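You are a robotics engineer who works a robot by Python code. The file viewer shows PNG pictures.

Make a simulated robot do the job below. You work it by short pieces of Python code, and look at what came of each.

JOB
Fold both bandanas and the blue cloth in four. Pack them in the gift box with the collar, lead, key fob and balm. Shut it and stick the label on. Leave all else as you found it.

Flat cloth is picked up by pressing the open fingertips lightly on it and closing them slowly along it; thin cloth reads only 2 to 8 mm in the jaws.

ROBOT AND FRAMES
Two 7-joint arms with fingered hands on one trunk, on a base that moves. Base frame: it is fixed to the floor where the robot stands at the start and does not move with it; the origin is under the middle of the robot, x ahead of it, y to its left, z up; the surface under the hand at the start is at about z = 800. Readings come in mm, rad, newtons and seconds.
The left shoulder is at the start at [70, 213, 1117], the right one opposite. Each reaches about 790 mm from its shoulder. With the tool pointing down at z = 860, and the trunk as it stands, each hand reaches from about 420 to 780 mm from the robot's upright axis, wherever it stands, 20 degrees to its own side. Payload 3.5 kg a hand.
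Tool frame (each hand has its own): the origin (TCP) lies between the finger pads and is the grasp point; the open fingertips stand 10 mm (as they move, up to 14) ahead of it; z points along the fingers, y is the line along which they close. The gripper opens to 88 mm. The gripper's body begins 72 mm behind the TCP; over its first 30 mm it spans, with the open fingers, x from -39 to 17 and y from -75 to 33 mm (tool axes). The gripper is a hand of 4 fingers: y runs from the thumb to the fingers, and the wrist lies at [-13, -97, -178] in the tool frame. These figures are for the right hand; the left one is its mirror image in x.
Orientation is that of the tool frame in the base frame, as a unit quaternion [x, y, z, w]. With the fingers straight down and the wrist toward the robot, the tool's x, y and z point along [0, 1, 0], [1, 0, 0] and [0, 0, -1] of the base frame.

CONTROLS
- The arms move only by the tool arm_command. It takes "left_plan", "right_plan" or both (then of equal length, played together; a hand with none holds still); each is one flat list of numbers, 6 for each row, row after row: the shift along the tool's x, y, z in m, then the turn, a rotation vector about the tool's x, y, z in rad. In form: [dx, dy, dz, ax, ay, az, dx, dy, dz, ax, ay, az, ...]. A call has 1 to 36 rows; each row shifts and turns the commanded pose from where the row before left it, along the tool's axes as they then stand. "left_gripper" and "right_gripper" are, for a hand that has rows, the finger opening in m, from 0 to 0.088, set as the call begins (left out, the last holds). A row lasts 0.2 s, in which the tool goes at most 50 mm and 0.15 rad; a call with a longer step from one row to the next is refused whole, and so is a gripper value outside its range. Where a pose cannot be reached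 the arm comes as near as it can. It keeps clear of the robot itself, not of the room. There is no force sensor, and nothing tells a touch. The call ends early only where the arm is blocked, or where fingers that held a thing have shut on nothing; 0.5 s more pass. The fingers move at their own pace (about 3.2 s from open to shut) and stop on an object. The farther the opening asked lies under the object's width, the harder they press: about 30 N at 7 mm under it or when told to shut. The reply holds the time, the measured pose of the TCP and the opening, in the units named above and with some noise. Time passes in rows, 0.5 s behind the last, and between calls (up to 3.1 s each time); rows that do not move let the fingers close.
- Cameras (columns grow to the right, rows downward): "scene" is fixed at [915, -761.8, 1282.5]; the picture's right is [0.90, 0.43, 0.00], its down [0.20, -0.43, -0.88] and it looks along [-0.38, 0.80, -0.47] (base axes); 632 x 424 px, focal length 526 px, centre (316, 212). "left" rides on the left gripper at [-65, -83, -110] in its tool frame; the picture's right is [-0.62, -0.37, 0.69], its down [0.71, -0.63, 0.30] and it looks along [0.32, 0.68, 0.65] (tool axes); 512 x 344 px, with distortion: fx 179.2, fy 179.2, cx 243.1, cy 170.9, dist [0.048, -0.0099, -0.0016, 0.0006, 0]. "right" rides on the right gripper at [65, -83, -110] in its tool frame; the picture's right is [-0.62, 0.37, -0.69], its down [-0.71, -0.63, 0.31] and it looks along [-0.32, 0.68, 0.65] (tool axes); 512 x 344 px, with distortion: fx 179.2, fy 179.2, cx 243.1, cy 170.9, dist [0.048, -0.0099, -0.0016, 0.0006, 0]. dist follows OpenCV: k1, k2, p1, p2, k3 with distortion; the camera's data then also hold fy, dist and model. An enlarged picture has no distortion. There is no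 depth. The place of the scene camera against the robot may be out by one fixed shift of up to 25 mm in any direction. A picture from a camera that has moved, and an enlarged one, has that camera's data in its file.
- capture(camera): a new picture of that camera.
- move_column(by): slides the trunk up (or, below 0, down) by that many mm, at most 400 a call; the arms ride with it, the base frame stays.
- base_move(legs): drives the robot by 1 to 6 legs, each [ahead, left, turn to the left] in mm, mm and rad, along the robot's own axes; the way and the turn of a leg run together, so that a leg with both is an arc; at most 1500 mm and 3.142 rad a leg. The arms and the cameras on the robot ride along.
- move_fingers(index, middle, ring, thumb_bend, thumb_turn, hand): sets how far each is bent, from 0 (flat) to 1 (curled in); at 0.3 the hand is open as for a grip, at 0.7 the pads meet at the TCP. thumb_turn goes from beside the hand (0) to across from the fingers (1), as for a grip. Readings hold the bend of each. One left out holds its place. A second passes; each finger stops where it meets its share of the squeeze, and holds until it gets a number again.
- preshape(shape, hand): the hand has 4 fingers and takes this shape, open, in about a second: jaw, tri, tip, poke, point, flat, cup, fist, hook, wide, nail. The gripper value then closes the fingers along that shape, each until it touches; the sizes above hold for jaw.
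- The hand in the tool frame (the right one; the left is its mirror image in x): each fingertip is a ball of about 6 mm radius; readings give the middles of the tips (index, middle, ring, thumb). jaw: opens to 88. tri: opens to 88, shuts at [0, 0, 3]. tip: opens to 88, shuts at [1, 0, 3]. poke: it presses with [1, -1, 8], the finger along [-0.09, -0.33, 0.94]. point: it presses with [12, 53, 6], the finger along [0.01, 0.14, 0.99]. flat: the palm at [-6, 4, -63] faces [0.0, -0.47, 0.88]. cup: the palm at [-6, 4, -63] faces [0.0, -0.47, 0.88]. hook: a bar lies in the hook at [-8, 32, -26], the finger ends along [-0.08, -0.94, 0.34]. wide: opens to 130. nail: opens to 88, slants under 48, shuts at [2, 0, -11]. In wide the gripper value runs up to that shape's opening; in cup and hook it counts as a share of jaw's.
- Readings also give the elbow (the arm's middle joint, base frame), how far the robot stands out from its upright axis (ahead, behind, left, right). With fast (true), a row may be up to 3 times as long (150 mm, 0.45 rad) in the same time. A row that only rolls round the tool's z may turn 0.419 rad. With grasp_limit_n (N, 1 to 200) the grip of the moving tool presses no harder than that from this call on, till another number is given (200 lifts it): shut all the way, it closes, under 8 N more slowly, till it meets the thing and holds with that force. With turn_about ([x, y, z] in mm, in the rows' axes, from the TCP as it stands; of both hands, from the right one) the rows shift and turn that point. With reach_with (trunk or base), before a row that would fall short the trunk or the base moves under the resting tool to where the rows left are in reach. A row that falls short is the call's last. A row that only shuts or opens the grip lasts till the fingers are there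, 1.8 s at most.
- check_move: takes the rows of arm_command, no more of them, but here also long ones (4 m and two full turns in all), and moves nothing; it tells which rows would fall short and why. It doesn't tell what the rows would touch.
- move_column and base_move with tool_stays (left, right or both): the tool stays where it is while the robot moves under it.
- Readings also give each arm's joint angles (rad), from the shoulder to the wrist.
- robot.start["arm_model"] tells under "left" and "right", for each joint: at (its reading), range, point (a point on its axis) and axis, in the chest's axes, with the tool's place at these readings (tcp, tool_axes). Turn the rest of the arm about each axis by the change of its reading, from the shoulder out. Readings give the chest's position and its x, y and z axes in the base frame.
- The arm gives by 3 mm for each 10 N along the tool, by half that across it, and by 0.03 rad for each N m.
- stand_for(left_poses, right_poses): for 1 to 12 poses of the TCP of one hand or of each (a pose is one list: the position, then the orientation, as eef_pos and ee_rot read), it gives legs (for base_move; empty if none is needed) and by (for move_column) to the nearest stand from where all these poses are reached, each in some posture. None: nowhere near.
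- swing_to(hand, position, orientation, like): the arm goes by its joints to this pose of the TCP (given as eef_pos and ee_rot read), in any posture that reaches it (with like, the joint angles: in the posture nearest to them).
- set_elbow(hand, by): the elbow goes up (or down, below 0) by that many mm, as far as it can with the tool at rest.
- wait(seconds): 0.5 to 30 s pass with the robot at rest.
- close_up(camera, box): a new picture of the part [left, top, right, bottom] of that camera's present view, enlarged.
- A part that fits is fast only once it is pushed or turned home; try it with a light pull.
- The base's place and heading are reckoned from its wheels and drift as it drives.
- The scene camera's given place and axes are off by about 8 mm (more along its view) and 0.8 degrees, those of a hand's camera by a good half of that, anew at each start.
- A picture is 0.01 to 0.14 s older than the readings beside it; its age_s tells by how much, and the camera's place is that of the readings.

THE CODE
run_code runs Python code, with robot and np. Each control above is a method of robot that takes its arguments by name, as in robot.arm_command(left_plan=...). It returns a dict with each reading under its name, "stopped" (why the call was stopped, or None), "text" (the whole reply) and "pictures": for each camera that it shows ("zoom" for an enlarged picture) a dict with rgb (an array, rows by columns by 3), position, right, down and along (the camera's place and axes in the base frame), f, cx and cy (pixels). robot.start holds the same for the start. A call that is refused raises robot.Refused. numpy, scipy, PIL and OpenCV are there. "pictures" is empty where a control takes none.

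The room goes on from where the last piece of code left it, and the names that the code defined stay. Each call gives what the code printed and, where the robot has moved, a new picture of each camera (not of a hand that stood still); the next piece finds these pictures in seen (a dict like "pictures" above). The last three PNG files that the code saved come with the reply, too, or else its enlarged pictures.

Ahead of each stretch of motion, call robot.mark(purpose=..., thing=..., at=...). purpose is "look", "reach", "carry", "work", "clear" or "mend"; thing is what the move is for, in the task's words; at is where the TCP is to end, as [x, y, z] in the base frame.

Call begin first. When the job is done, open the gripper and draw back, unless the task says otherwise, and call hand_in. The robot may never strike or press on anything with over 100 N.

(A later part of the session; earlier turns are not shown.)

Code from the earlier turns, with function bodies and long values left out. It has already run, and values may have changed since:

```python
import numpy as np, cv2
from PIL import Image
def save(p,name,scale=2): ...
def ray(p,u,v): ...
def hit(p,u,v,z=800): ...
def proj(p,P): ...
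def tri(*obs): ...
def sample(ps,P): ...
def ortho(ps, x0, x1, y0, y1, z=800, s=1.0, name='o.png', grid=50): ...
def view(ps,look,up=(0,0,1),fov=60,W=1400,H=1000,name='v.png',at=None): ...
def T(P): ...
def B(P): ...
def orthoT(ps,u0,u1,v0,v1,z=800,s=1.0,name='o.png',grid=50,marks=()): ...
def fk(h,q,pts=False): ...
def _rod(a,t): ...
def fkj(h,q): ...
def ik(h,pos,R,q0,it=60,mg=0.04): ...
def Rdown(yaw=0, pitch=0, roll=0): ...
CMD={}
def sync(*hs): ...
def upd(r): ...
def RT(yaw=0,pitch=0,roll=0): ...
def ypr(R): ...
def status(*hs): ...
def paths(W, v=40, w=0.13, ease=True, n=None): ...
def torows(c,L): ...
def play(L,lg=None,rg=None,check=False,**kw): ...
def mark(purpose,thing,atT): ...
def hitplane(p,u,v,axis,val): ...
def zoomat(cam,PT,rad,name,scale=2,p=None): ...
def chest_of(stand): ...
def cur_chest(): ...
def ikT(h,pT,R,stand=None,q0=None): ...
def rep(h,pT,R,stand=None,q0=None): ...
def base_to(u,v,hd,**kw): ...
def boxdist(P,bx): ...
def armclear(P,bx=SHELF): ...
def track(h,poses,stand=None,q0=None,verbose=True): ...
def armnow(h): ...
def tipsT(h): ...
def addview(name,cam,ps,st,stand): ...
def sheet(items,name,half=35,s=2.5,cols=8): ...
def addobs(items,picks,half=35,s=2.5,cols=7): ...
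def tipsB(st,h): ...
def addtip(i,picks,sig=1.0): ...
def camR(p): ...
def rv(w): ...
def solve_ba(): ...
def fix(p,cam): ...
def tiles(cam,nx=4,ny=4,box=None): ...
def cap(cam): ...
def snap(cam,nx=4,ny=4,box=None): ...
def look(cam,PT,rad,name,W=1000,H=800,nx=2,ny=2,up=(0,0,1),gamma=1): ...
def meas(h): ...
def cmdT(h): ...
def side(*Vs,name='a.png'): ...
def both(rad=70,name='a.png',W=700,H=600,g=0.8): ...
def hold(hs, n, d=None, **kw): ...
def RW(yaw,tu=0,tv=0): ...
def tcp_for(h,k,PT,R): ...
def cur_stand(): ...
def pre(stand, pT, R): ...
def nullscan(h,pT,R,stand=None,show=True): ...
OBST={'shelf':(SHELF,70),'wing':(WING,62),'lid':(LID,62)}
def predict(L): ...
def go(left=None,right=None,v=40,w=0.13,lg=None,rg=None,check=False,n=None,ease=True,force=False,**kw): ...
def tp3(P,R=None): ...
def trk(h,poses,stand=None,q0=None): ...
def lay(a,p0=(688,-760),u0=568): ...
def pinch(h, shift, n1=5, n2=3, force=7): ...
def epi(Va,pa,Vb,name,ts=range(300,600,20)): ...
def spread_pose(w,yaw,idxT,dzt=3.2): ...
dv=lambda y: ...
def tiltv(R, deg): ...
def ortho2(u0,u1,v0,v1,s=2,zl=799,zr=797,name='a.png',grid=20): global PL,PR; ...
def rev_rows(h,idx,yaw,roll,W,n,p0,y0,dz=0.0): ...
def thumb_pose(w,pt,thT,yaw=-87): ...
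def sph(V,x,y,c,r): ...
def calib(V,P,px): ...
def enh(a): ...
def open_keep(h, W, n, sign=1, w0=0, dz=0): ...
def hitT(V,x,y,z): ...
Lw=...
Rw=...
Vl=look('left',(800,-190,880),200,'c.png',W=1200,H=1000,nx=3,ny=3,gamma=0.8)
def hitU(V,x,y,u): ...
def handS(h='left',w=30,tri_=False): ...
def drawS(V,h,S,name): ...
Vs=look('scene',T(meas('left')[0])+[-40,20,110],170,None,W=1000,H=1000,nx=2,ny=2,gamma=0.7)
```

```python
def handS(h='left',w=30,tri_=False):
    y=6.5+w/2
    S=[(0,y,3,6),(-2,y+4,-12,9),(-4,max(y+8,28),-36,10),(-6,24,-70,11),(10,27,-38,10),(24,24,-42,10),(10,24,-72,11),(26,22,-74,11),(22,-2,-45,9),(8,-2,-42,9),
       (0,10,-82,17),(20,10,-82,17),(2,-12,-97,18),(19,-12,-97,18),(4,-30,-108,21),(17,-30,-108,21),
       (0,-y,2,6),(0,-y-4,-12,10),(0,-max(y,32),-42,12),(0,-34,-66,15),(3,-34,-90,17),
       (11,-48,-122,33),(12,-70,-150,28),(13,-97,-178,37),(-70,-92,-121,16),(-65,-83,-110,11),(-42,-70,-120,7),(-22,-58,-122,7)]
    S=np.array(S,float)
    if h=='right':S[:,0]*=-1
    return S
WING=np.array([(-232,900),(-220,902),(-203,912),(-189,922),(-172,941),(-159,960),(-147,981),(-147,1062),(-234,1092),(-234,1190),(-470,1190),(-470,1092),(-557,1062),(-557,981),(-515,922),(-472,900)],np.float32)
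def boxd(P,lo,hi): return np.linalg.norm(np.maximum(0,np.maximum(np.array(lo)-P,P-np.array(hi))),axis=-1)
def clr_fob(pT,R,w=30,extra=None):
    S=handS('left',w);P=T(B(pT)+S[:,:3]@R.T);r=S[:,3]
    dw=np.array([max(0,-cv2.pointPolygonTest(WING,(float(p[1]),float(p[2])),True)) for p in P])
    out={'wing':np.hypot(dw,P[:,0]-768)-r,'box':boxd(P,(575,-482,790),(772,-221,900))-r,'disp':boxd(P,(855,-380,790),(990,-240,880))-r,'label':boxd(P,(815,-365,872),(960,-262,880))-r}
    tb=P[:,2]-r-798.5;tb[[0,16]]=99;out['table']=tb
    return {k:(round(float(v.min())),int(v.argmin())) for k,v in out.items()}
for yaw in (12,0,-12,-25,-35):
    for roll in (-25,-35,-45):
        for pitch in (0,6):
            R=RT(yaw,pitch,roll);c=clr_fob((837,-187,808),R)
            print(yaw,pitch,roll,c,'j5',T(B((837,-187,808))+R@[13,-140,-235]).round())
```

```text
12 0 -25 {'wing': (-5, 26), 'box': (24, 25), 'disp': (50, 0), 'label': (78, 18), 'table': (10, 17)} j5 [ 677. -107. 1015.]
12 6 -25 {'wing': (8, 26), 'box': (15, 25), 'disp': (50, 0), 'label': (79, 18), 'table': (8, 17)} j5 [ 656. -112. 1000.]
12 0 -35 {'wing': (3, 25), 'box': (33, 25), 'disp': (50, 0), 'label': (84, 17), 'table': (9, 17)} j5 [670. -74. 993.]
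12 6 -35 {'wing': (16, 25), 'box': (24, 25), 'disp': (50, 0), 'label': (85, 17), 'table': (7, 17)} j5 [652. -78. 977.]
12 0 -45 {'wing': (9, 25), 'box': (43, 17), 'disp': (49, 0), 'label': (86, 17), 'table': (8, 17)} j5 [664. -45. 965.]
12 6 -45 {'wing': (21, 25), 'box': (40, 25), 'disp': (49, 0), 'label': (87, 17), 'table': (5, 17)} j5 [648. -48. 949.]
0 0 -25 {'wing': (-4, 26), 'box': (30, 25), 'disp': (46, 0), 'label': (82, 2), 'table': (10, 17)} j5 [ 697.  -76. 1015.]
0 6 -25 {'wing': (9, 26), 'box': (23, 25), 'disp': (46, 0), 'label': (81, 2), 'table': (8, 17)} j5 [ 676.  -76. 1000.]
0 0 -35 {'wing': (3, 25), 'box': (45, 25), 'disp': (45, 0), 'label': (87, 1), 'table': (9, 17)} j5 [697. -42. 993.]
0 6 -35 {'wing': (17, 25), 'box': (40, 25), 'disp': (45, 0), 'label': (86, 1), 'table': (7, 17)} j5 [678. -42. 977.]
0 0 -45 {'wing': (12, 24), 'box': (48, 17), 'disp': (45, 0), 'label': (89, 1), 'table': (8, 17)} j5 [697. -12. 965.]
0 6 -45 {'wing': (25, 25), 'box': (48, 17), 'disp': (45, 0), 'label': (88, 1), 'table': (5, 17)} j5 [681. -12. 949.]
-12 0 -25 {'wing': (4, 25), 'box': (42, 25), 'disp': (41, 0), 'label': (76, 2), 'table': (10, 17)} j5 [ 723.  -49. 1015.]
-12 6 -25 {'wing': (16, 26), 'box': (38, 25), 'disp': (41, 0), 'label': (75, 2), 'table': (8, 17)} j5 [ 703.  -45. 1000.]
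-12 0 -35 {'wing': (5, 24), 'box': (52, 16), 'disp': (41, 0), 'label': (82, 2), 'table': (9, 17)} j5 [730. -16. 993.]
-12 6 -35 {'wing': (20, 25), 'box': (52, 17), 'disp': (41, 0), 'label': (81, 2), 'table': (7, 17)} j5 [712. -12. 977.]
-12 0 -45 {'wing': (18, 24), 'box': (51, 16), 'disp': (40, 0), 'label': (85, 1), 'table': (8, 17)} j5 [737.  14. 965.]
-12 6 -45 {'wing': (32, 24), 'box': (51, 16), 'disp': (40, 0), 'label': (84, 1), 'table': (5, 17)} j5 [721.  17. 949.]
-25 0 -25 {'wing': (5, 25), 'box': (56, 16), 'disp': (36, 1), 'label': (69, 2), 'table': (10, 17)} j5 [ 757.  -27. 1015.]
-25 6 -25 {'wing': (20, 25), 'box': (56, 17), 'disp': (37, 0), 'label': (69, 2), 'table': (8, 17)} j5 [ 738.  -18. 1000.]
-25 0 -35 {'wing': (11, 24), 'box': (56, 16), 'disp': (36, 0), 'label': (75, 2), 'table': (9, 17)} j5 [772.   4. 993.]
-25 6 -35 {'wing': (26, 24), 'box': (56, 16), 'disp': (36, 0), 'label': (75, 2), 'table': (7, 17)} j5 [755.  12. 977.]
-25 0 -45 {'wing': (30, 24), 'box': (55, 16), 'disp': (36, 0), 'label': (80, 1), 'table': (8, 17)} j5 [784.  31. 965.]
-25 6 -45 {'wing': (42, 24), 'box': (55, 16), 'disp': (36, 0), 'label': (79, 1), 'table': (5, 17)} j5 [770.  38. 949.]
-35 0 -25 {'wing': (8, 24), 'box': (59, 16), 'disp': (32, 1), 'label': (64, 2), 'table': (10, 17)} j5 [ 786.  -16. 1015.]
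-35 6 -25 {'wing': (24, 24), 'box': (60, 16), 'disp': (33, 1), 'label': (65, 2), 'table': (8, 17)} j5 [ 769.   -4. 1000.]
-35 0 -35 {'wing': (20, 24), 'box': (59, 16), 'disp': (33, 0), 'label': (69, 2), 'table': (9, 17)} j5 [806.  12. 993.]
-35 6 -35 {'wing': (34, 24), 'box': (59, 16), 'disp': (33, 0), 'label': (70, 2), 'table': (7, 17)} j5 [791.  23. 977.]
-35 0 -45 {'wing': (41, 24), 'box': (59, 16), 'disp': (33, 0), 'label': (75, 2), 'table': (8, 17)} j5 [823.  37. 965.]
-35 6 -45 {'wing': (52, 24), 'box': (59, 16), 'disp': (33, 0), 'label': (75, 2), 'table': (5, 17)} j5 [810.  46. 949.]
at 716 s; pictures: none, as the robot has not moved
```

```python
def camat(h,pT,R):
    c=cap(h);p,Rm=meas(h);d=dict(c)
    d['position']=B(pT)+R@Rm.T@(np.array(c['position'])-p)
    for k in('right','down','along'): d[k]=R@Rm.T@np.array(c[k])
    return d
C=camat('left',(473.2,-119.7,946.3),RT(-67.8,0.4,-0.4))
rim=[(395,130),(408,163),(440,186),(475,198),(511,203),(403,98),(428,68),(465,46),(500,35)]
for z in (100,150,200,250,300):
    P=np.array([hitT(C,x,y,z)[:2] for x,y in rim])
    A=np.c_[2*P,np.ones(len(P))];s=np.linalg.lstsq(A,(P**2).sum(1),rcond=None)[0]
    print(z,s[:2].round(),np.sqrt(s[2]+s[0]**2+s[1]**2).round())
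print('table corner',hitT(C,420,203,798).round(),'leg foot',hitT(C,426,240,0).round(),hitT(C,346,266,0).round())
for st in [(170,-340,-10,1099),(160,-350,0,1099),(170,-350,-15,1099),(150,-355,-10,1099),(170,-300,-15,1099)]:
    print(st)
    q=trk('left',[((690,-110,880),RT(-15,0,-25)),((770,-120,850),RT(-15,0,-40)),((837,-187,805),RT(-15,0,-40))],stand=st)
```

```text
100 [   5. -464.] 320.0
150 [  25. -443.] 304.0
200 [  45. -422.] 287.0
250 [  65. -401.] 270.0
300 [  85. -381.] 253.0
table corner [ 378. -119.  798.] leg foot [ 403. -140.    0.] [723. -81.   0.]
(170, -340, -10, 1099)
   l [ 690 -110  880] [-15.  -0. -25.] OK q 2.20 1.43 0.82 1.93 0.67 -0.12 -0.99 elb [ 384.  134. 1119.] j5 [ 578.   27. 1089.] {'shelf': 692, 'wing': 109, 'lid': 184} cam [ 607. -101. 1007.]
   l [ 770 -120  850] [-15.  -0. -40.] OK q 1.83 1.15 0.85 1.43 0.19 -0.50 -0.81 elb [ 457.   91. 1116.] j5 [ 654.   44. 1022.] {'shelf': 692, 'wing': 113, 'lid': 209} cam [695. -78. 976.]
   l [ 837 -187  805] [-15.  -0. -40.] OK q 1.55 0.81 0.95 1.05 0.04 -0.53 -0.67 elb [ 525.   15. 1079.] j5 [718. -23. 973.] {'shelf': 692, 'wing': 42, 'lid': 140} cam [ 762. -145.  931.]
(160, -350, 0, 1099)
   l [ 690 -110  880] [-15.  -0. -25.] OK q 1.99 1.08 0.92 1.74 0.50 -0.21 -0.92 elb [ 379.  114. 1148.] j5 [ 573.   22. 1087.] {'shelf': 697, 'wing': 148, 'lid': 223} cam [ 607. -101. 1007.]
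   l [ 770 -120  850] [-15.  -0. -40.] OK q 1.65 0.83 1.03 1.17 0.22 -0.61 -0.80 elb [ 445.   65. 1102.] j5 [ 651.   37. 1020.] {'shelf': 697, 'wing': 113, 'lid': 209} cam [695. -78. 976.]
   l [ 837 -187  805] [-15.  -0. -40.] OK q 1.42 0.41 1.08 0.58 0.14 -0.76 -0.73 elb [ 503.  -41. 1045.] j5 [713. -39. 970.] {'shelf': 697, 'wing': 42, 'lid': 140} cam [ 762. -145.  931.]
(170, -350, -15, 1099)
   l [ 690 -110  880] [-15.  -0. -25.] OK q 2.33 1.66 0.83 1.94 0.86 -0.10 -1.09 elb [ 377.  123. 1082.] j5 [ 579.   27. 1089.] {'shelf': 673, 'wing': 70, 'lid': 132} cam [ 607. -101. 1007.]
   l [ 770 -120  850] [-15.  -0. -40.] OK q 1.99 1.30 0.69 1.48 0.21 -0.52 -0.85 elb [ 456.   84. 1117.] j5 [ 654.   42. 1023.] {'shelf': 673, 'wing': 113, 'lid': 209} cam [695. -78. 976.]
   l [ 837 -187  805] [-15.  -0. -40.] OK q 1.62 0.96 0.83 1.14 -0.04 -0.52 -0.64 elb [ 531.   12. 1090.] j5 [718. -22. 972.] {'shelf': 673, 'wing': 42, 'lid': 140} cam [ 762. -145.  931.]
(150, -355, -10, 1099)
   l [ 690 -110  880] [-15.  -0. -25.] OK q 2.17 1.39 0.83 1.81 0.64 -0.19 -1.02 elb [ 374.  114. 1125.] j5 [ 575.   23. 1089.] {'shelf': 677, 'wing': 117, 'lid': 183} cam [ 607. -101. 1007.]
   l [ 770 -120  850] [-15.  -0. -40.] OK q 1.77 1.10 0.89 1.29 0.19 -0.59 -0.81 elb [ 449.   66. 1111.] j5 [ 652.   38. 1021.] {'shelf': 677, 'wing': 113, 'lid': 209} cam [695. -78. 976.]
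   l [ 837 -187  805] [-15.  -0. -40.] OK q 1.49 0.74 1.01 0.86 0.05 -0.65 -0.68 elb [ 513.  -17. 1065.] j5 [714. -31. 970.] {'shelf': 677, 'wing': 42, 'lid': 140} cam [ 762. -145.  931.]
(170, -300, -15, 1099)
   l [ 690 -110  880] [-15.  -0. -25.] OK q 2.26 1.53 0.82 2.04 0.74 -0.00 -0.93 elb [ 402.  164. 1104.] j5 [ 583.   33. 1089.] {'shelf': 723, 'wing': 90, 'lid': 171} cam [ 607. -101. 1007.]
   l [ 770 -120  850] [-15.  -0. -40.] OK q 1.93 1.25 0.76 1.57 0.20 -0.38 -0.78 elb [ 470.  125. 1119.] j5 [ 658.   51. 1023.] {'shelf': 723, 'wing': 113, 'lid': 209} cam [695. -78. 976.]
   l [ 837 -187  805] [-15.  -0. -40.] OK q 1.62 0.89 0.87 1.21 -0.00 -0.41 -0.61 elb [ 542.   46. 1091.] j5 [722. -15. 974.] {'shelf': 723, 'wing': 42, 'lid': 140} cam [ 762. -145.  931.]
at 716 s; pictures: none, as the robot has not moved
```

```python
SF=(150,-375,-12)
mark('clear','lead',(644,-402,925))
p=T(CMD['right'][0]);Rg=RT(50)
play({'right':[(B(p+[0,0,dz]),Rg) for dz in (-1.5,-2.5,-2,3,16,40,70,96)]},rg=88)
mark('reach','balm',(474,-699,850))
upd(robot.preshape(shape='tip',hand='left'));sync('left')
pp,Rp=pre(SF,(690,-112,885),RT(-15,0,-25));print(pp,ypr(Rp))
Rw=[((600,-470,945),RT(42)),((520,-620,915),RT(20,0,-6)),((474,-699,850),RT(5,0,-10))]
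p0=T(CMD['left'][0])
Lw=[(p0+(pp-p0)*0.3,RT(-20,0,-8)),(p0+(pp-p0)*0.7,RT(-12,0,-18)),(pp,Rp)]
go(left=Lw,right=Rw,v=40,check=True)
go(left=Lw,right=Rw,v=40,lg=34,rg=74)
status();print(tipsT('right'))
PR=snap('right',3,3)
orthoT(PR,420,530,-755,-645,z=812,s=6,name='b.png',grid=10)
Vs=look('scene',(660,-360,850),130,'a.png',W=1000,H=800,nx=2,ny=2,gamma=0.8)
```

```text
[560.9 -87.2 885. ] [ -6.9  -0.  -25. ]
left {'shelf': 621, 'wing': 226, 'lid': 260} ik miss 0
right {'shelf': 115, 'wing': 159, 'lid': 159} ik miss 0
11 rows: every row is in reach
left T [560.6 -87.  885.2] ypr [ -6.6   0.1 -25. ] w 35.2 err [-0.4  0.1  0.2] elb [ 206.2   74.5 1110.1] q [2.27, 1.51, 0.81, 1.81, 0.75, -0.2, -1.1]
right T [ 473.7 -698.4  850.1] ypr [ 5.   0.2 -9.9] w 74.4 err [-0.3  0.6  0.1] elb [ 291.2 -786.6 1288.8] q [2.47, 0.49, 0.2, 2.38, 0.42, 0.57, -0.43]
t 721.5 stopped None base T [  63.1 -423.2] -3.9 chest z 1100.4
[[ 515.6 -688.7  846.1]
 [ 517.7 -701.1  848.4]
 [ 468.3 -712.3  900.4]
 [ 430.1 -703.3  846.7]]
at 722 s; pictures: scene, right, left, b.png, a.png
```

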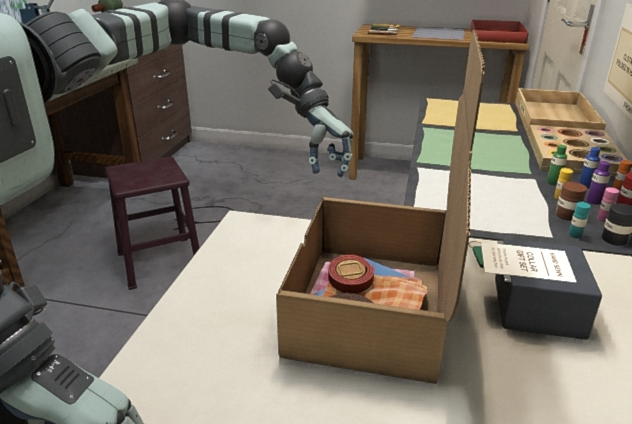

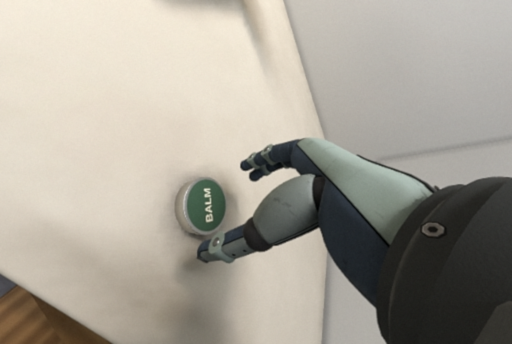

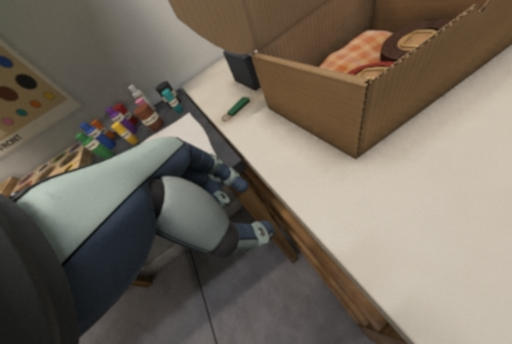

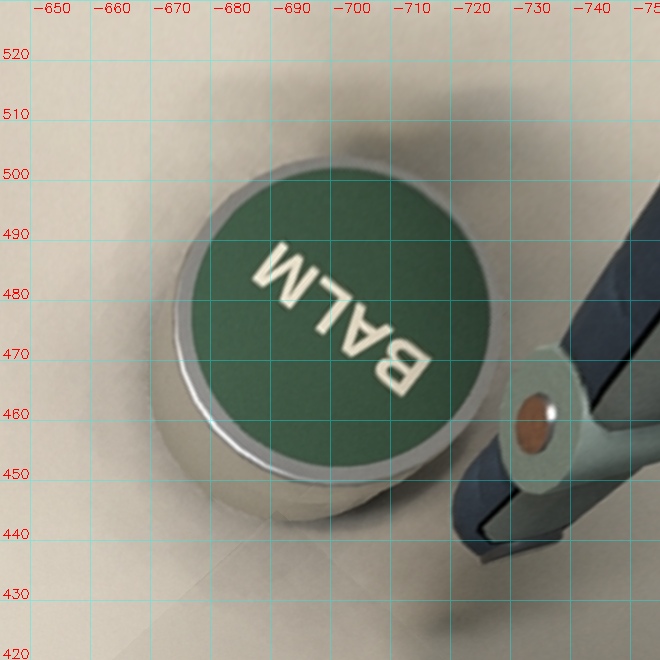

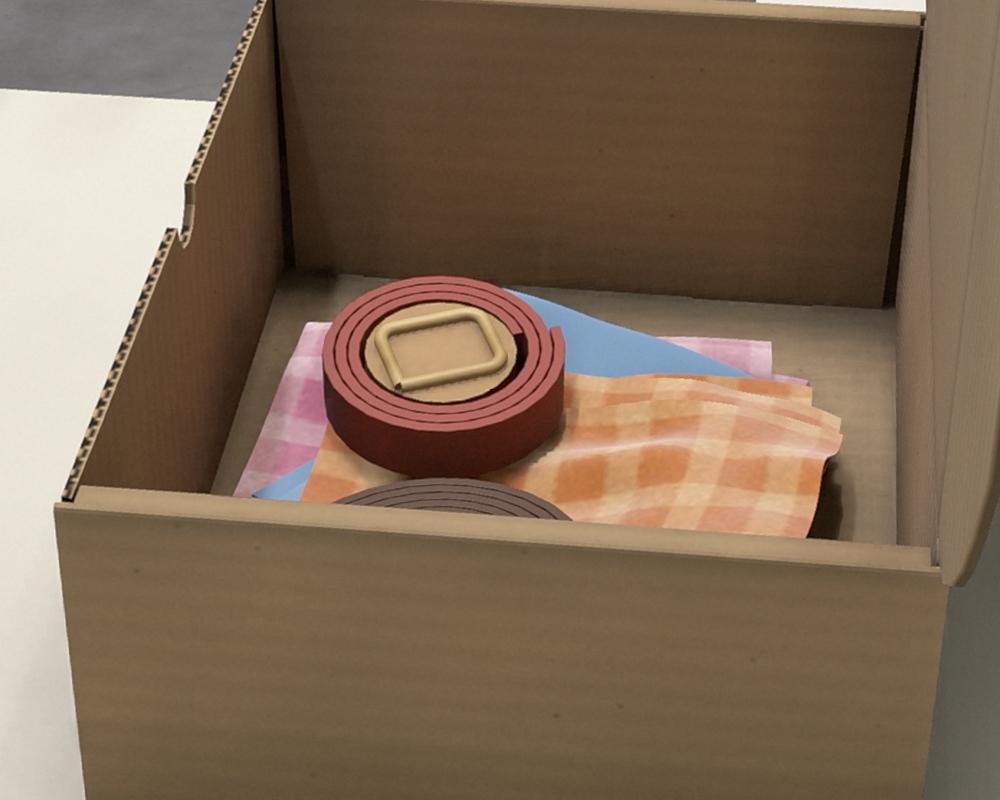

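```python
Rg=RT(5,0,-10)
mark('reach','balm',(477.3,-701,808.5))
go(right=[((477,-701,828),Rg),((477.3,-701.2,808.3),Rg)],v=[16,11])
status()
mark('carry','balm',(708,-365,830))
hold(['right'],4,rg=42,grasp_limit_n=14)
status()
go(right=[((478,-700,822),Rg),((486,-690,870),Rg),((505,-655,930),RT(22,0,-10))],v=[9,26,34])
status()
Vr=look('right',T(meas('right')[0]),70,'b.png',W=800,H=650,nx=2,ny=2,gamma=0.7)
Vl=look('left',(838,-185,803),60,'a.png',W=900,H=700,nx=1,ny=1,gamma=0.8)
PL=snap('left',3,3);orthoT(PL,780,900,-250,-110,z=806,s=6,name='c.png',grid=10)
```

```text
left T [560.9 -87.4 885.4] ypr [ -6.8   0.1 -25. ] w 35.2 err [-0.1 -0.2  0.4] elb [ 206.2   74.5 1110.1] q [2.27, 1.51, 0.81, 1.81, 0.75, -0.2, -1.1]
right T [ 477.1 -700.9  808.2] ypr [ 5.1  0.1 -9.9] w 74.4 err [-0.2  0.3 -0.1] elb [ 318.3 -795.  1253.1] q [2.3, 0.52, 0.21, 2.31, 0.36, 0.67, -0.5]
t 722.8 stopped None base T [  63.1 -423.2] -3.9 chest z 1100.0
left T [560.4 -87.1 885.5] ypr [ -6.8   0.1 -25. ] w 35.2 err [-0.5  0.1  0.5] elb [ 206.2   74.5 1110.1] q [2.27, 1.51, 0.81, 1.81, 0.75, -0.2, -1.1]
right T [ 477.4 -700.7  808.9] ypr [ 5.   0.2 -9.9] w 48.0 err [0.1 0.5 0.6] elb [ 317.3 -794.9 1251.9] q [2.3, 0.52, 0.21, 2.31, 0.36, 0.67, -0.51]
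t 725.2 stopped None base T [  63.1 -423.2] -3.9 chest z 1100.1
left T [560.8 -87.2 885.3] ypr [ -6.8   0.1 -25. ] w 35.2 err [-0.1 -0.   0.3] elb [ 206.2   74.5 1110.1] q [2.27, 1.51, 0.81, 1.81, 0.75, -0.2, -1.09]
right T [ 505.2 -654.7  929.6] ypr [22.3 -0.1 -9.9] w 48.0 err [ 0.2  0.3 -0.4] elb [ 245.7 -785.4 1324. ] q [2.69, 0.51, 0.3, 2.29, 0.36, 0.2, -0.7]
t 727.1 stopped None base T [  63.1 -423.2] -3.9 chest z 1100.0
at 727 s; pictures: scene, right, b.png, a.png, c.png
```

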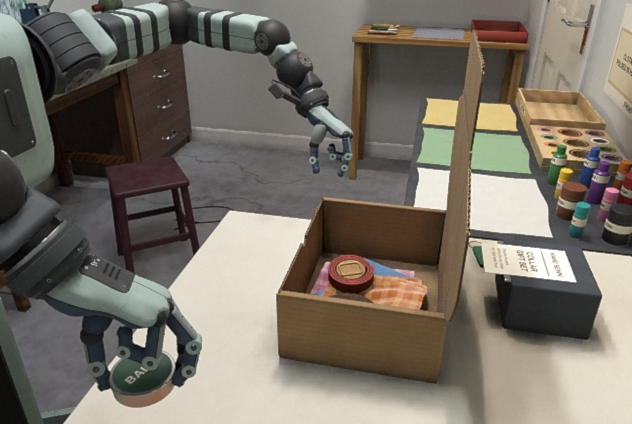

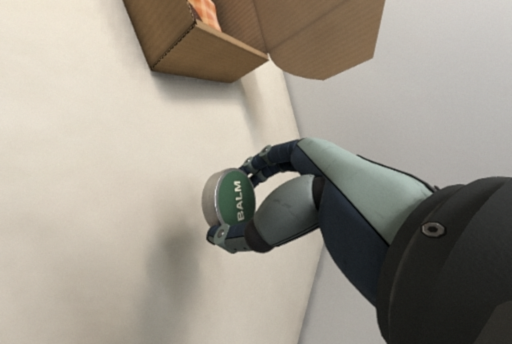

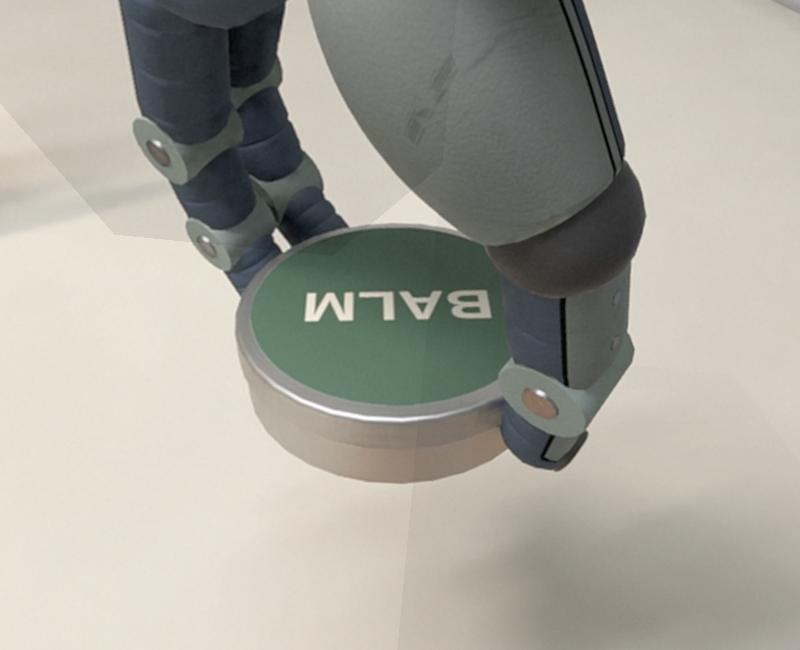

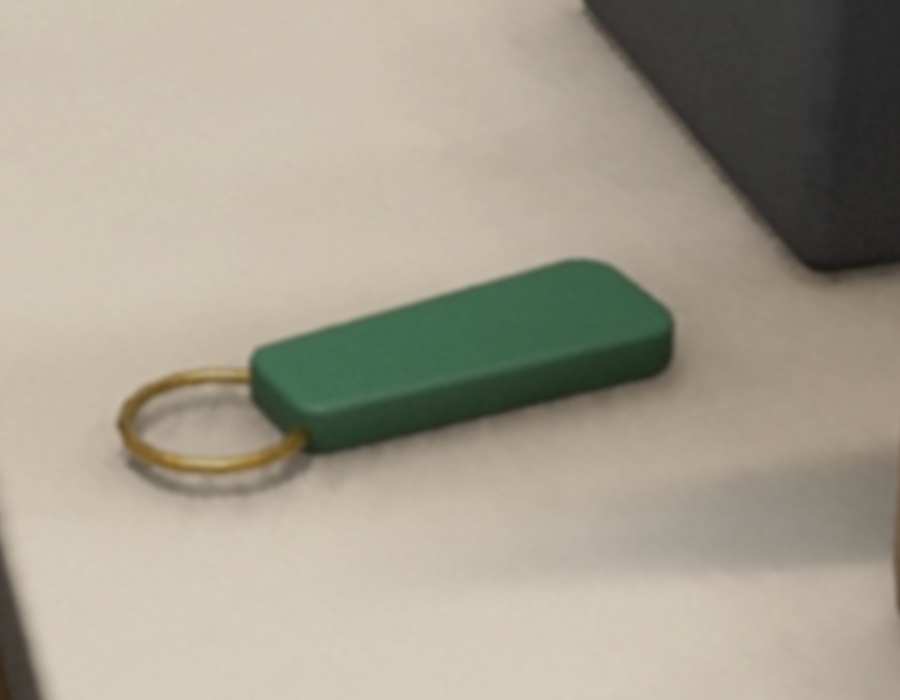

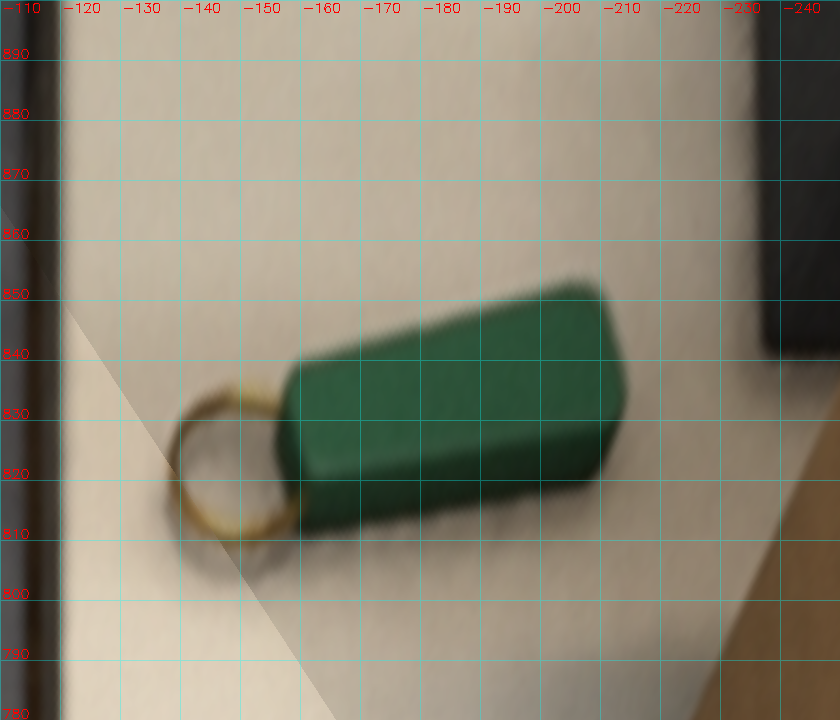

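```python
mark('carry','balm',(555,-667,930))
r=base_to(*SF)
status()
print(r['stopped'])
Rb=RT(68,0,-10)
Rw=[((610,-520,950),RT(45,0,-10)),((685,-395,945),RT(64,0,-10)),((706,-368,900),Rb),((708,-366,850),Rb),((708,-366,828),Rb)]
go(right=Rw,v=[38,36,30,24,9],check=True)
q=trk('right',Rw)
PL=snap('left',3,3);orthoT(PL,780,900,-250,-110,z=804.5,s=6,name='c.png',grid=10)
```

```text
left T [ 690.8 -112.3  885.8] ypr [-14.9   0.3 -24.9] w 35.2 err [0. 0. 0.] elb [ 362.4   98.9 1110. ] q [2.27, 1.51, 0.81, 1.82, 0.75, -0.2, -1.1]
right T [ 553.7 -666.3  930.3] ypr [13.8 -0.1 -9.9] w 48.0 err [0. 0. 0.] elb [ 278.5 -758.1 1323.8] q [2.69, 0.51, 0.3, 2.3, 0.37, 0.2, -0.69]
t 728.8 stopped None base T [ 149.2 -376.3] -11.7 chest z 1099.9
None
right {'shelf': 171, 'wing': 86, 'lid': 86} ik miss 0
16 rows: every row is in reach
   r [ 610 -520  950] [ 45.  -0. -10.] OK q 2.51 0.29 0.57 2.03 0.19 -0.05 -0.94 elb [ 342. -700. 1318.] j5 [ 488. -598. 1183.] {'shelf': 172, 'wing': 205, 'lid': 220} cam [ 493. -520. 1047.]
   r [ 685 -395  945] [ 64.  -0. -10.] OK q 2.25 -0.03 0.70 1.50 0.08 -0.34 -1.07 elb [ 414. -617. 1270.] j5 [ 578. -506. 1165.] {'shelf': 209, 'wing': 115, 'lid': 115} cam [ 574. -433. 1042.]
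   r [ 706 -368  900] [ 68.  -0. -10.] OK q 2.09 -0.13 0.68 1.31 0.04 -0.37 -1.13 elb [ 440. -592. 1226.] j5 [ 605. -485. 1120.] {'shelf': 235, 'wing': 90, 'lid': 90} cam [ 598. -414.  997.]
   r [ 708 -366  850] [ 68.  -0. -10.] OK q 1.98 -0.16 0.64 1.26 0.02 -0.30 -1.17 elb [ 453. -587. 1193.] j5 [ 610. -483. 1073.] {'shelf': 240, 'wing': 88, 'lid': 88} cam [ 600. -412.  947.]
   r [ 708 -366  828] [ 68.  -0. -10.] OK q 1.93 -0.18 0.62 1.24 0.01 -0.28 -1.19 elb [ 457. -585. 1178.] j5 [ 611. -483. 1052.] {'shelf': 240, 'wing': 88, 'lid': 88} cam [ 600. -412.  925.]
at 729 s; pictures: scene, right, left, c.png
```

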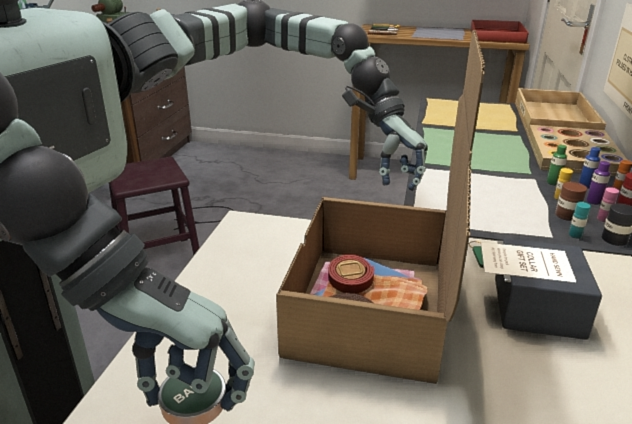

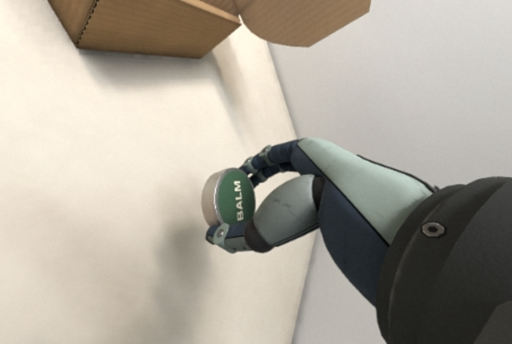

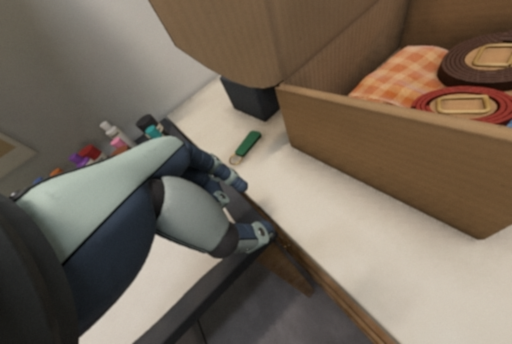

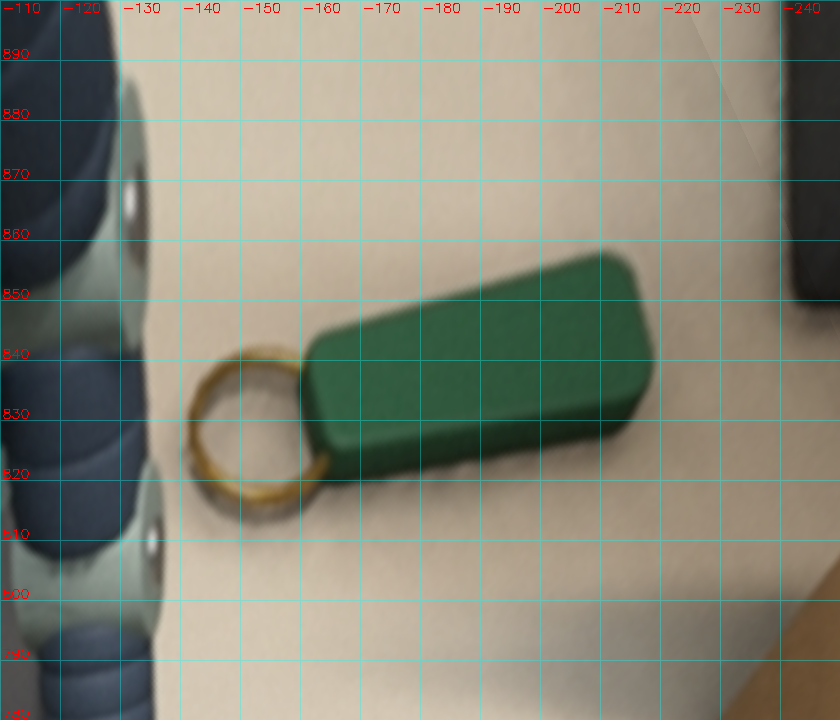

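```python
Rf=RT(-13,0.5,-43)
Lw=[((735,-112,862),RT(-14,0,-35)),((785,-130,842),RT(-13,0,-42)),((822,-162,827),Rf),((836,-180,819),Rf),((839,-186,816),Rf)]
L=paths({'left':Lw,'right':Rw},[38,36,30,24,9])
for p,R in L['left']: print(T(p).round(),clr_fob(T(p),R,35))
print(clr_fob((840,-189,805),Rf,35))
go(left=Lw,right=Rw,v=[38,36,30,24,9],check=True)
```

```text
[ 696. -112.  883.] {'wing': (65, 3), 'box': (95, 0), 'disp': (172, 1), 'label': (164, 1), 'table': (85, 17)}
[ 705. -112.  877.] {'wing': (65, 3), 'box': (95, 0), 'disp': (165, 1), 'label': (159, 1), 'table': (79, 17)}
[ 716. -112.  872.] {'wing': (66, 3), 'box': (96, 0), 'disp': (158, 1), 'label': (155, 1), 'table': (73, 17)}
[ 726. -112.  866.] {'wing': (69, 3), 'box': (96, 0), 'disp': (152, 1), 'label': (151, 1), 'table': (68, 17)}
[ 737. -112.  861.] {'wing': (74, 3), 'box': (95, 0), 'disp': (146, 1), 'label': (147, 0), 'table': (62, 17)}
[ 748. -114.  856.] {'wing': (78, 3), 'box': (94, 0), 'disp': (138, 1), 'label': (142, 0), 'table': (57, 17)}
[ 760. -118.  852.] {'wing': (81, 3), 'box': (90, 0), 'disp': (130, 1), 'label': (136, 0), 'table': (53, 17)}
[ 772. -124.  847.] {'wing': (85, 10), 'box': (87, 0), 'disp': (119, 0), 'label': (129, 0), 'table': (48, 17)}
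[ 786. -131.  842.] {'wing': (73, 25), 'box': (85, 0), 'disp': (106, 0), 'label': (122, 0), 'table': (42, 17)}
[ 807. -147.  833.] {'wing': (51, 25), 'box': (73, 16), 'disp': (83, 0), 'label': (109, 0), 'table': (34, 17)}
[ 823. -164.  826.] {'wing': (33, 24), 'box': (61, 16), 'disp': (64, 0), 'label': (96, 1), 'table': (26, 17)}
[ 832. -174.  822.] {'wing': (23, 24), 'box': (57, 16), 'disp': (53, 0), 'label': (88, 1), 'table': (22, 17)}
[ 836. -180.  819.] {'wing': (17, 24), 'box': (54, 16), 'disp': (47, 0), 'label': (84, 1), 'table': (19, 17)}
[ 838. -183.  817.] {'wing': (14, 24), 'box': (53, 16), 'disp': (43, 0), 'label': (81, 1), 'table': (17, 17)}
[ 839. -186.  816.] {'wing': (13, 24), 'box': (52, 16), 'disp': (41, 0), 'label': (80, 1), 'table': (16, 17)}
[ 839. -186.  816.] {'wing': (13, 24), 'box': (52, 16), 'disp': (41, 0), 'label': (80, 1), 'table': (16, 17)}
{'wing': (15, 24), 'box': (51, 16), 'disp': (38, 0), 'label': (84, 1), 'table': (5, 17)}
left {'shelf': 656, 'wing': 46, 'lid': 144} ik miss 0
right {'shelf': 171, 'wing': 86, 'lid': 86} ik miss 0
16 rows: every row is in reach
at 729 s; pictures: scene
```

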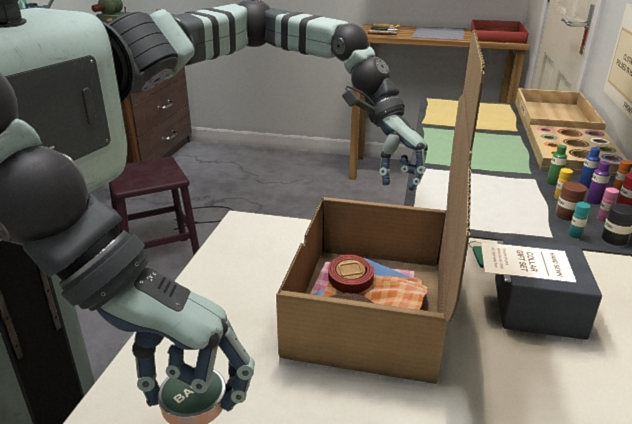

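```python
OBST['wing']=((np.array([762.,-557,897]),np.array([800.,-147,1095])),53)
Rf=RT(-15,0.5,-44)
Lw=[((735,-112,862),RT(-15,0,-35)),((785,-130,842),RT(-15,0,-43)),((822,-162,829),Rf),((836,-180,822),Rf),((839,-186,819),Rf)]
mark('carry','balm',(708,-366,828))
go(left=Lw,right=Rw,v=[38,36,30,24,9],lg=38)
status();print(tipsT('left'))
PL=snap('left',3,3);orthoT(PL,780,900,-250,-110,z=804.5,s=6,name='c.png',grid=10)
Vr=look('right',T(meas('right')[0]),90,'b.png',W=900,H=750,nx=2,ny=2,gamma=0.7)
Vl=look('left',(839,-187,808),55,'a.png',W=900,H=750,nx=2,ny=2,gamma=0.7)
```

```text
left T [ 839.5 -186.2  817.9] ypr [-15.2   0.4 -43.9] w 38.4 err [ 0.5 -0.2 -1.1] elb [ 509.3  -21.3 1069.8] q [1.5, 0.85, 0.98, 0.88, -0.04, -0.73, -0.62]
right T [ 708.5 -365.8  828.7] ypr [67.7 -0.1 -9.9] w 48.0 err [0.5 0.2 0.7] elb [ 456.8 -585.8 1180.9] q [1.94, -0.18, 0.62, 1.25, 0.02, -0.27, -1.18]
t 732.9 stopped None base T [ 149.2 -376.3] -11.7 chest z 1099.9
[[ 863.7 -194.8  815.7]
 [ 844.5 -154.7  841.6]
 [ 846.3 -138.5  836.9]
 [ 814.8 -181.7  816.2]]
at 733 s; pictures: scene, right, left, c.png, b.png, a.png
```

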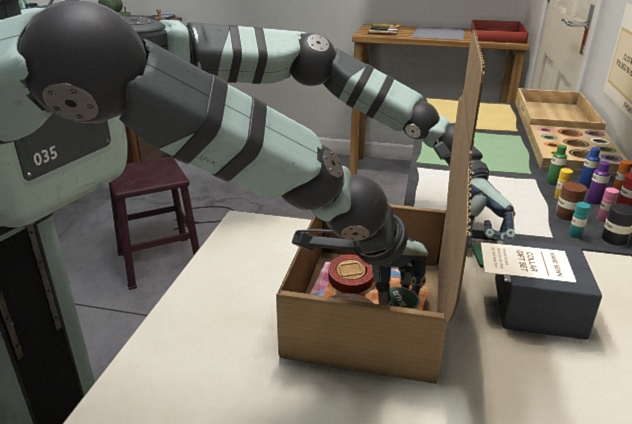

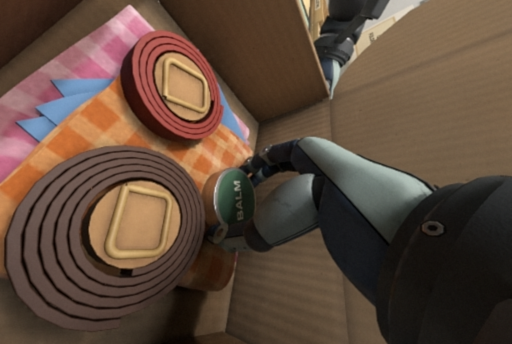

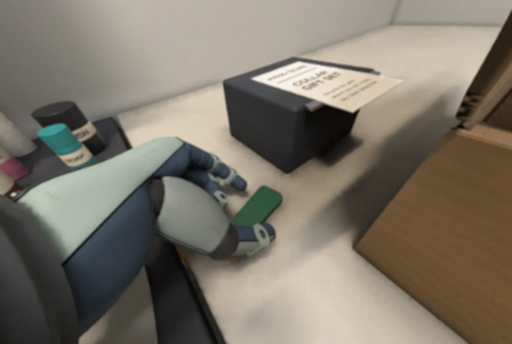

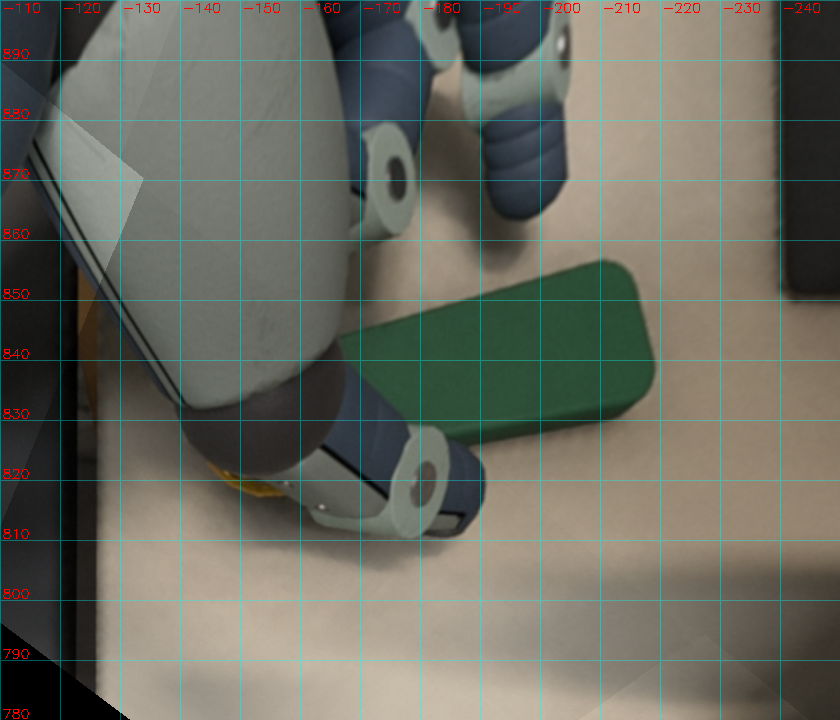

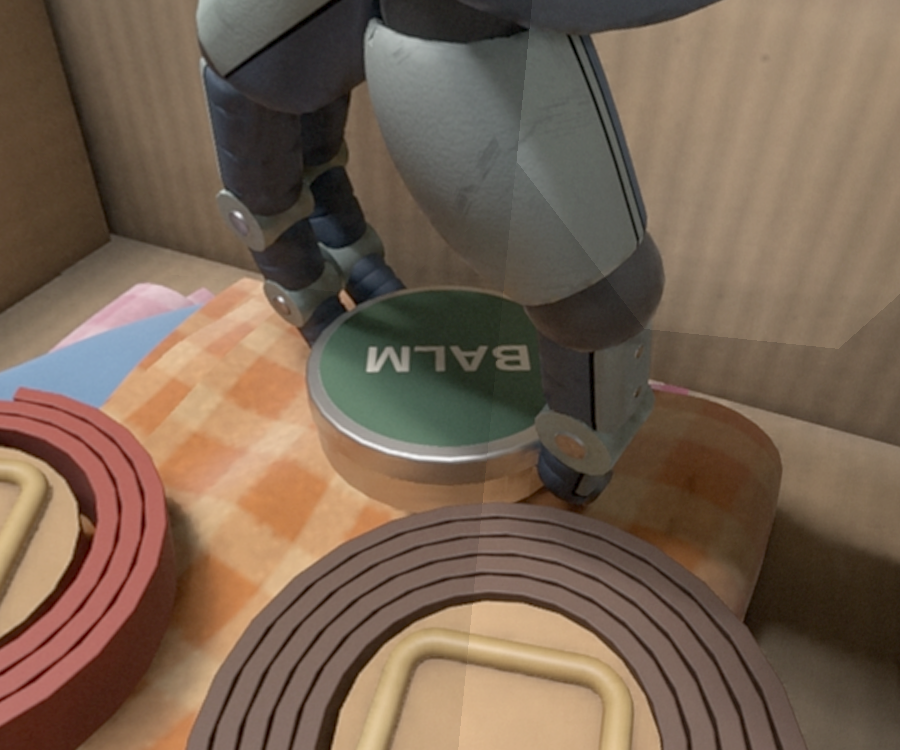

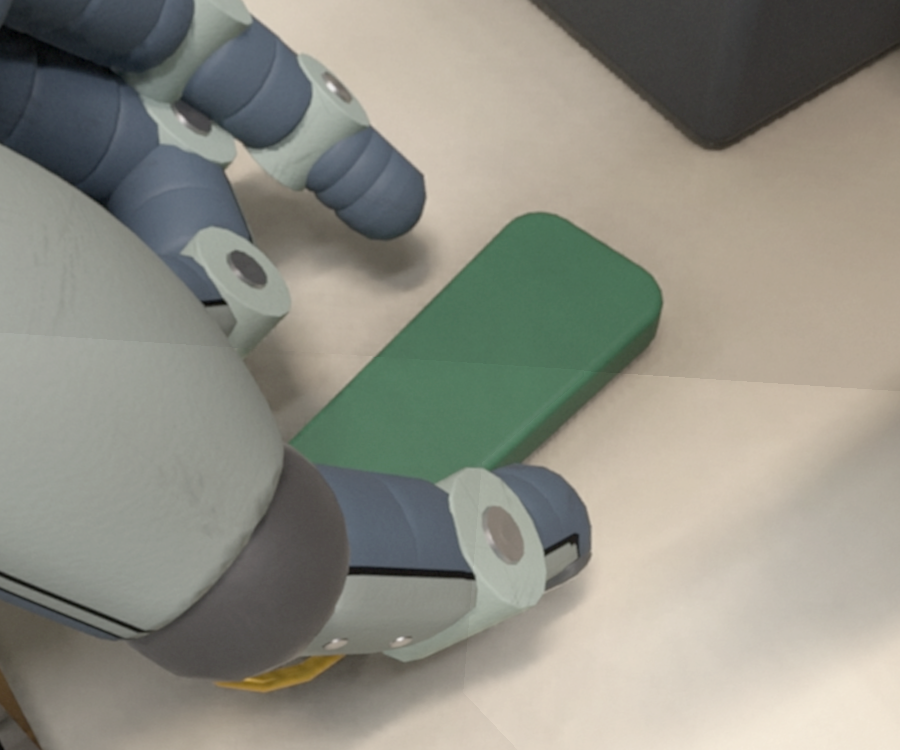

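```python
VLab=look('left',(880,-300,870),100,'a.png',W=1200,H=900,nx=3,ny=3,gamma=0.9)
VLabS=look('scene',(890,-290,860),110,None,W=1200,H=900,nx=3,ny=3,gamma=0.8)
mark('reach','key fob',(839,-187,806))
pr=T(CMD['right'][0]);pl=T(CMD['left'][0])
rr=[(B(pr+d),Rb) for d in ([0,0,-1.5],[0,0,-2.5],[0,0,-2],[0,0,3],[0,0,16],[-1,0,40],[-4,-2,70],[-10,-8,98])]
ll=[(B([839.2,-187,z]),Rf) for z in (817,814,811,809,807.5,806.5,806,806)]
play({'left':ll,'right':rr},rg=64)
status();print(tipsT('left'))
Vl=look('left',(839,-187,804),45,'b.png',W=900,H=750,nx=2,ny=2,gamma=0.7)
Vs=look('scene',(680,-360,850),130,'c.png',W=1000,H=800,nx=2,ny=2,gamma=0.8)
```

```text
left T [ 841.1 -186.2  807.5] ypr [-15.1   0.5 -44. ] w 37.6 err [1.9 0.8 1.5] elb [ 511.8  -28.  1060.1] q [1.46, 0.83, 1.0, 0.82, -0.06, -0.74, -0.62]
right T [ 698.1 -374.2  926.4] ypr [ 67.8  -0.3 -10. ] w 66.4 err [ 0.1 -0.2  0.4] elb [ 427.4 -598.4 1249.3] q [2.18, -0.11, 0.68, 1.38, 0.04, -0.39, -1.1]
t 735.1 stopped None base T [ 149.2 -376.3] -11.7 chest z 1100.0
[[ 865.3 -194.7  805.3]
 [ 846.1 -154.6  831.2]
 [ 847.8 -138.4  826.4]
 [ 814.7 -182.   806.1]]
at 735 s; pictures: scene, right, left, a.png, b.png, c.png
```

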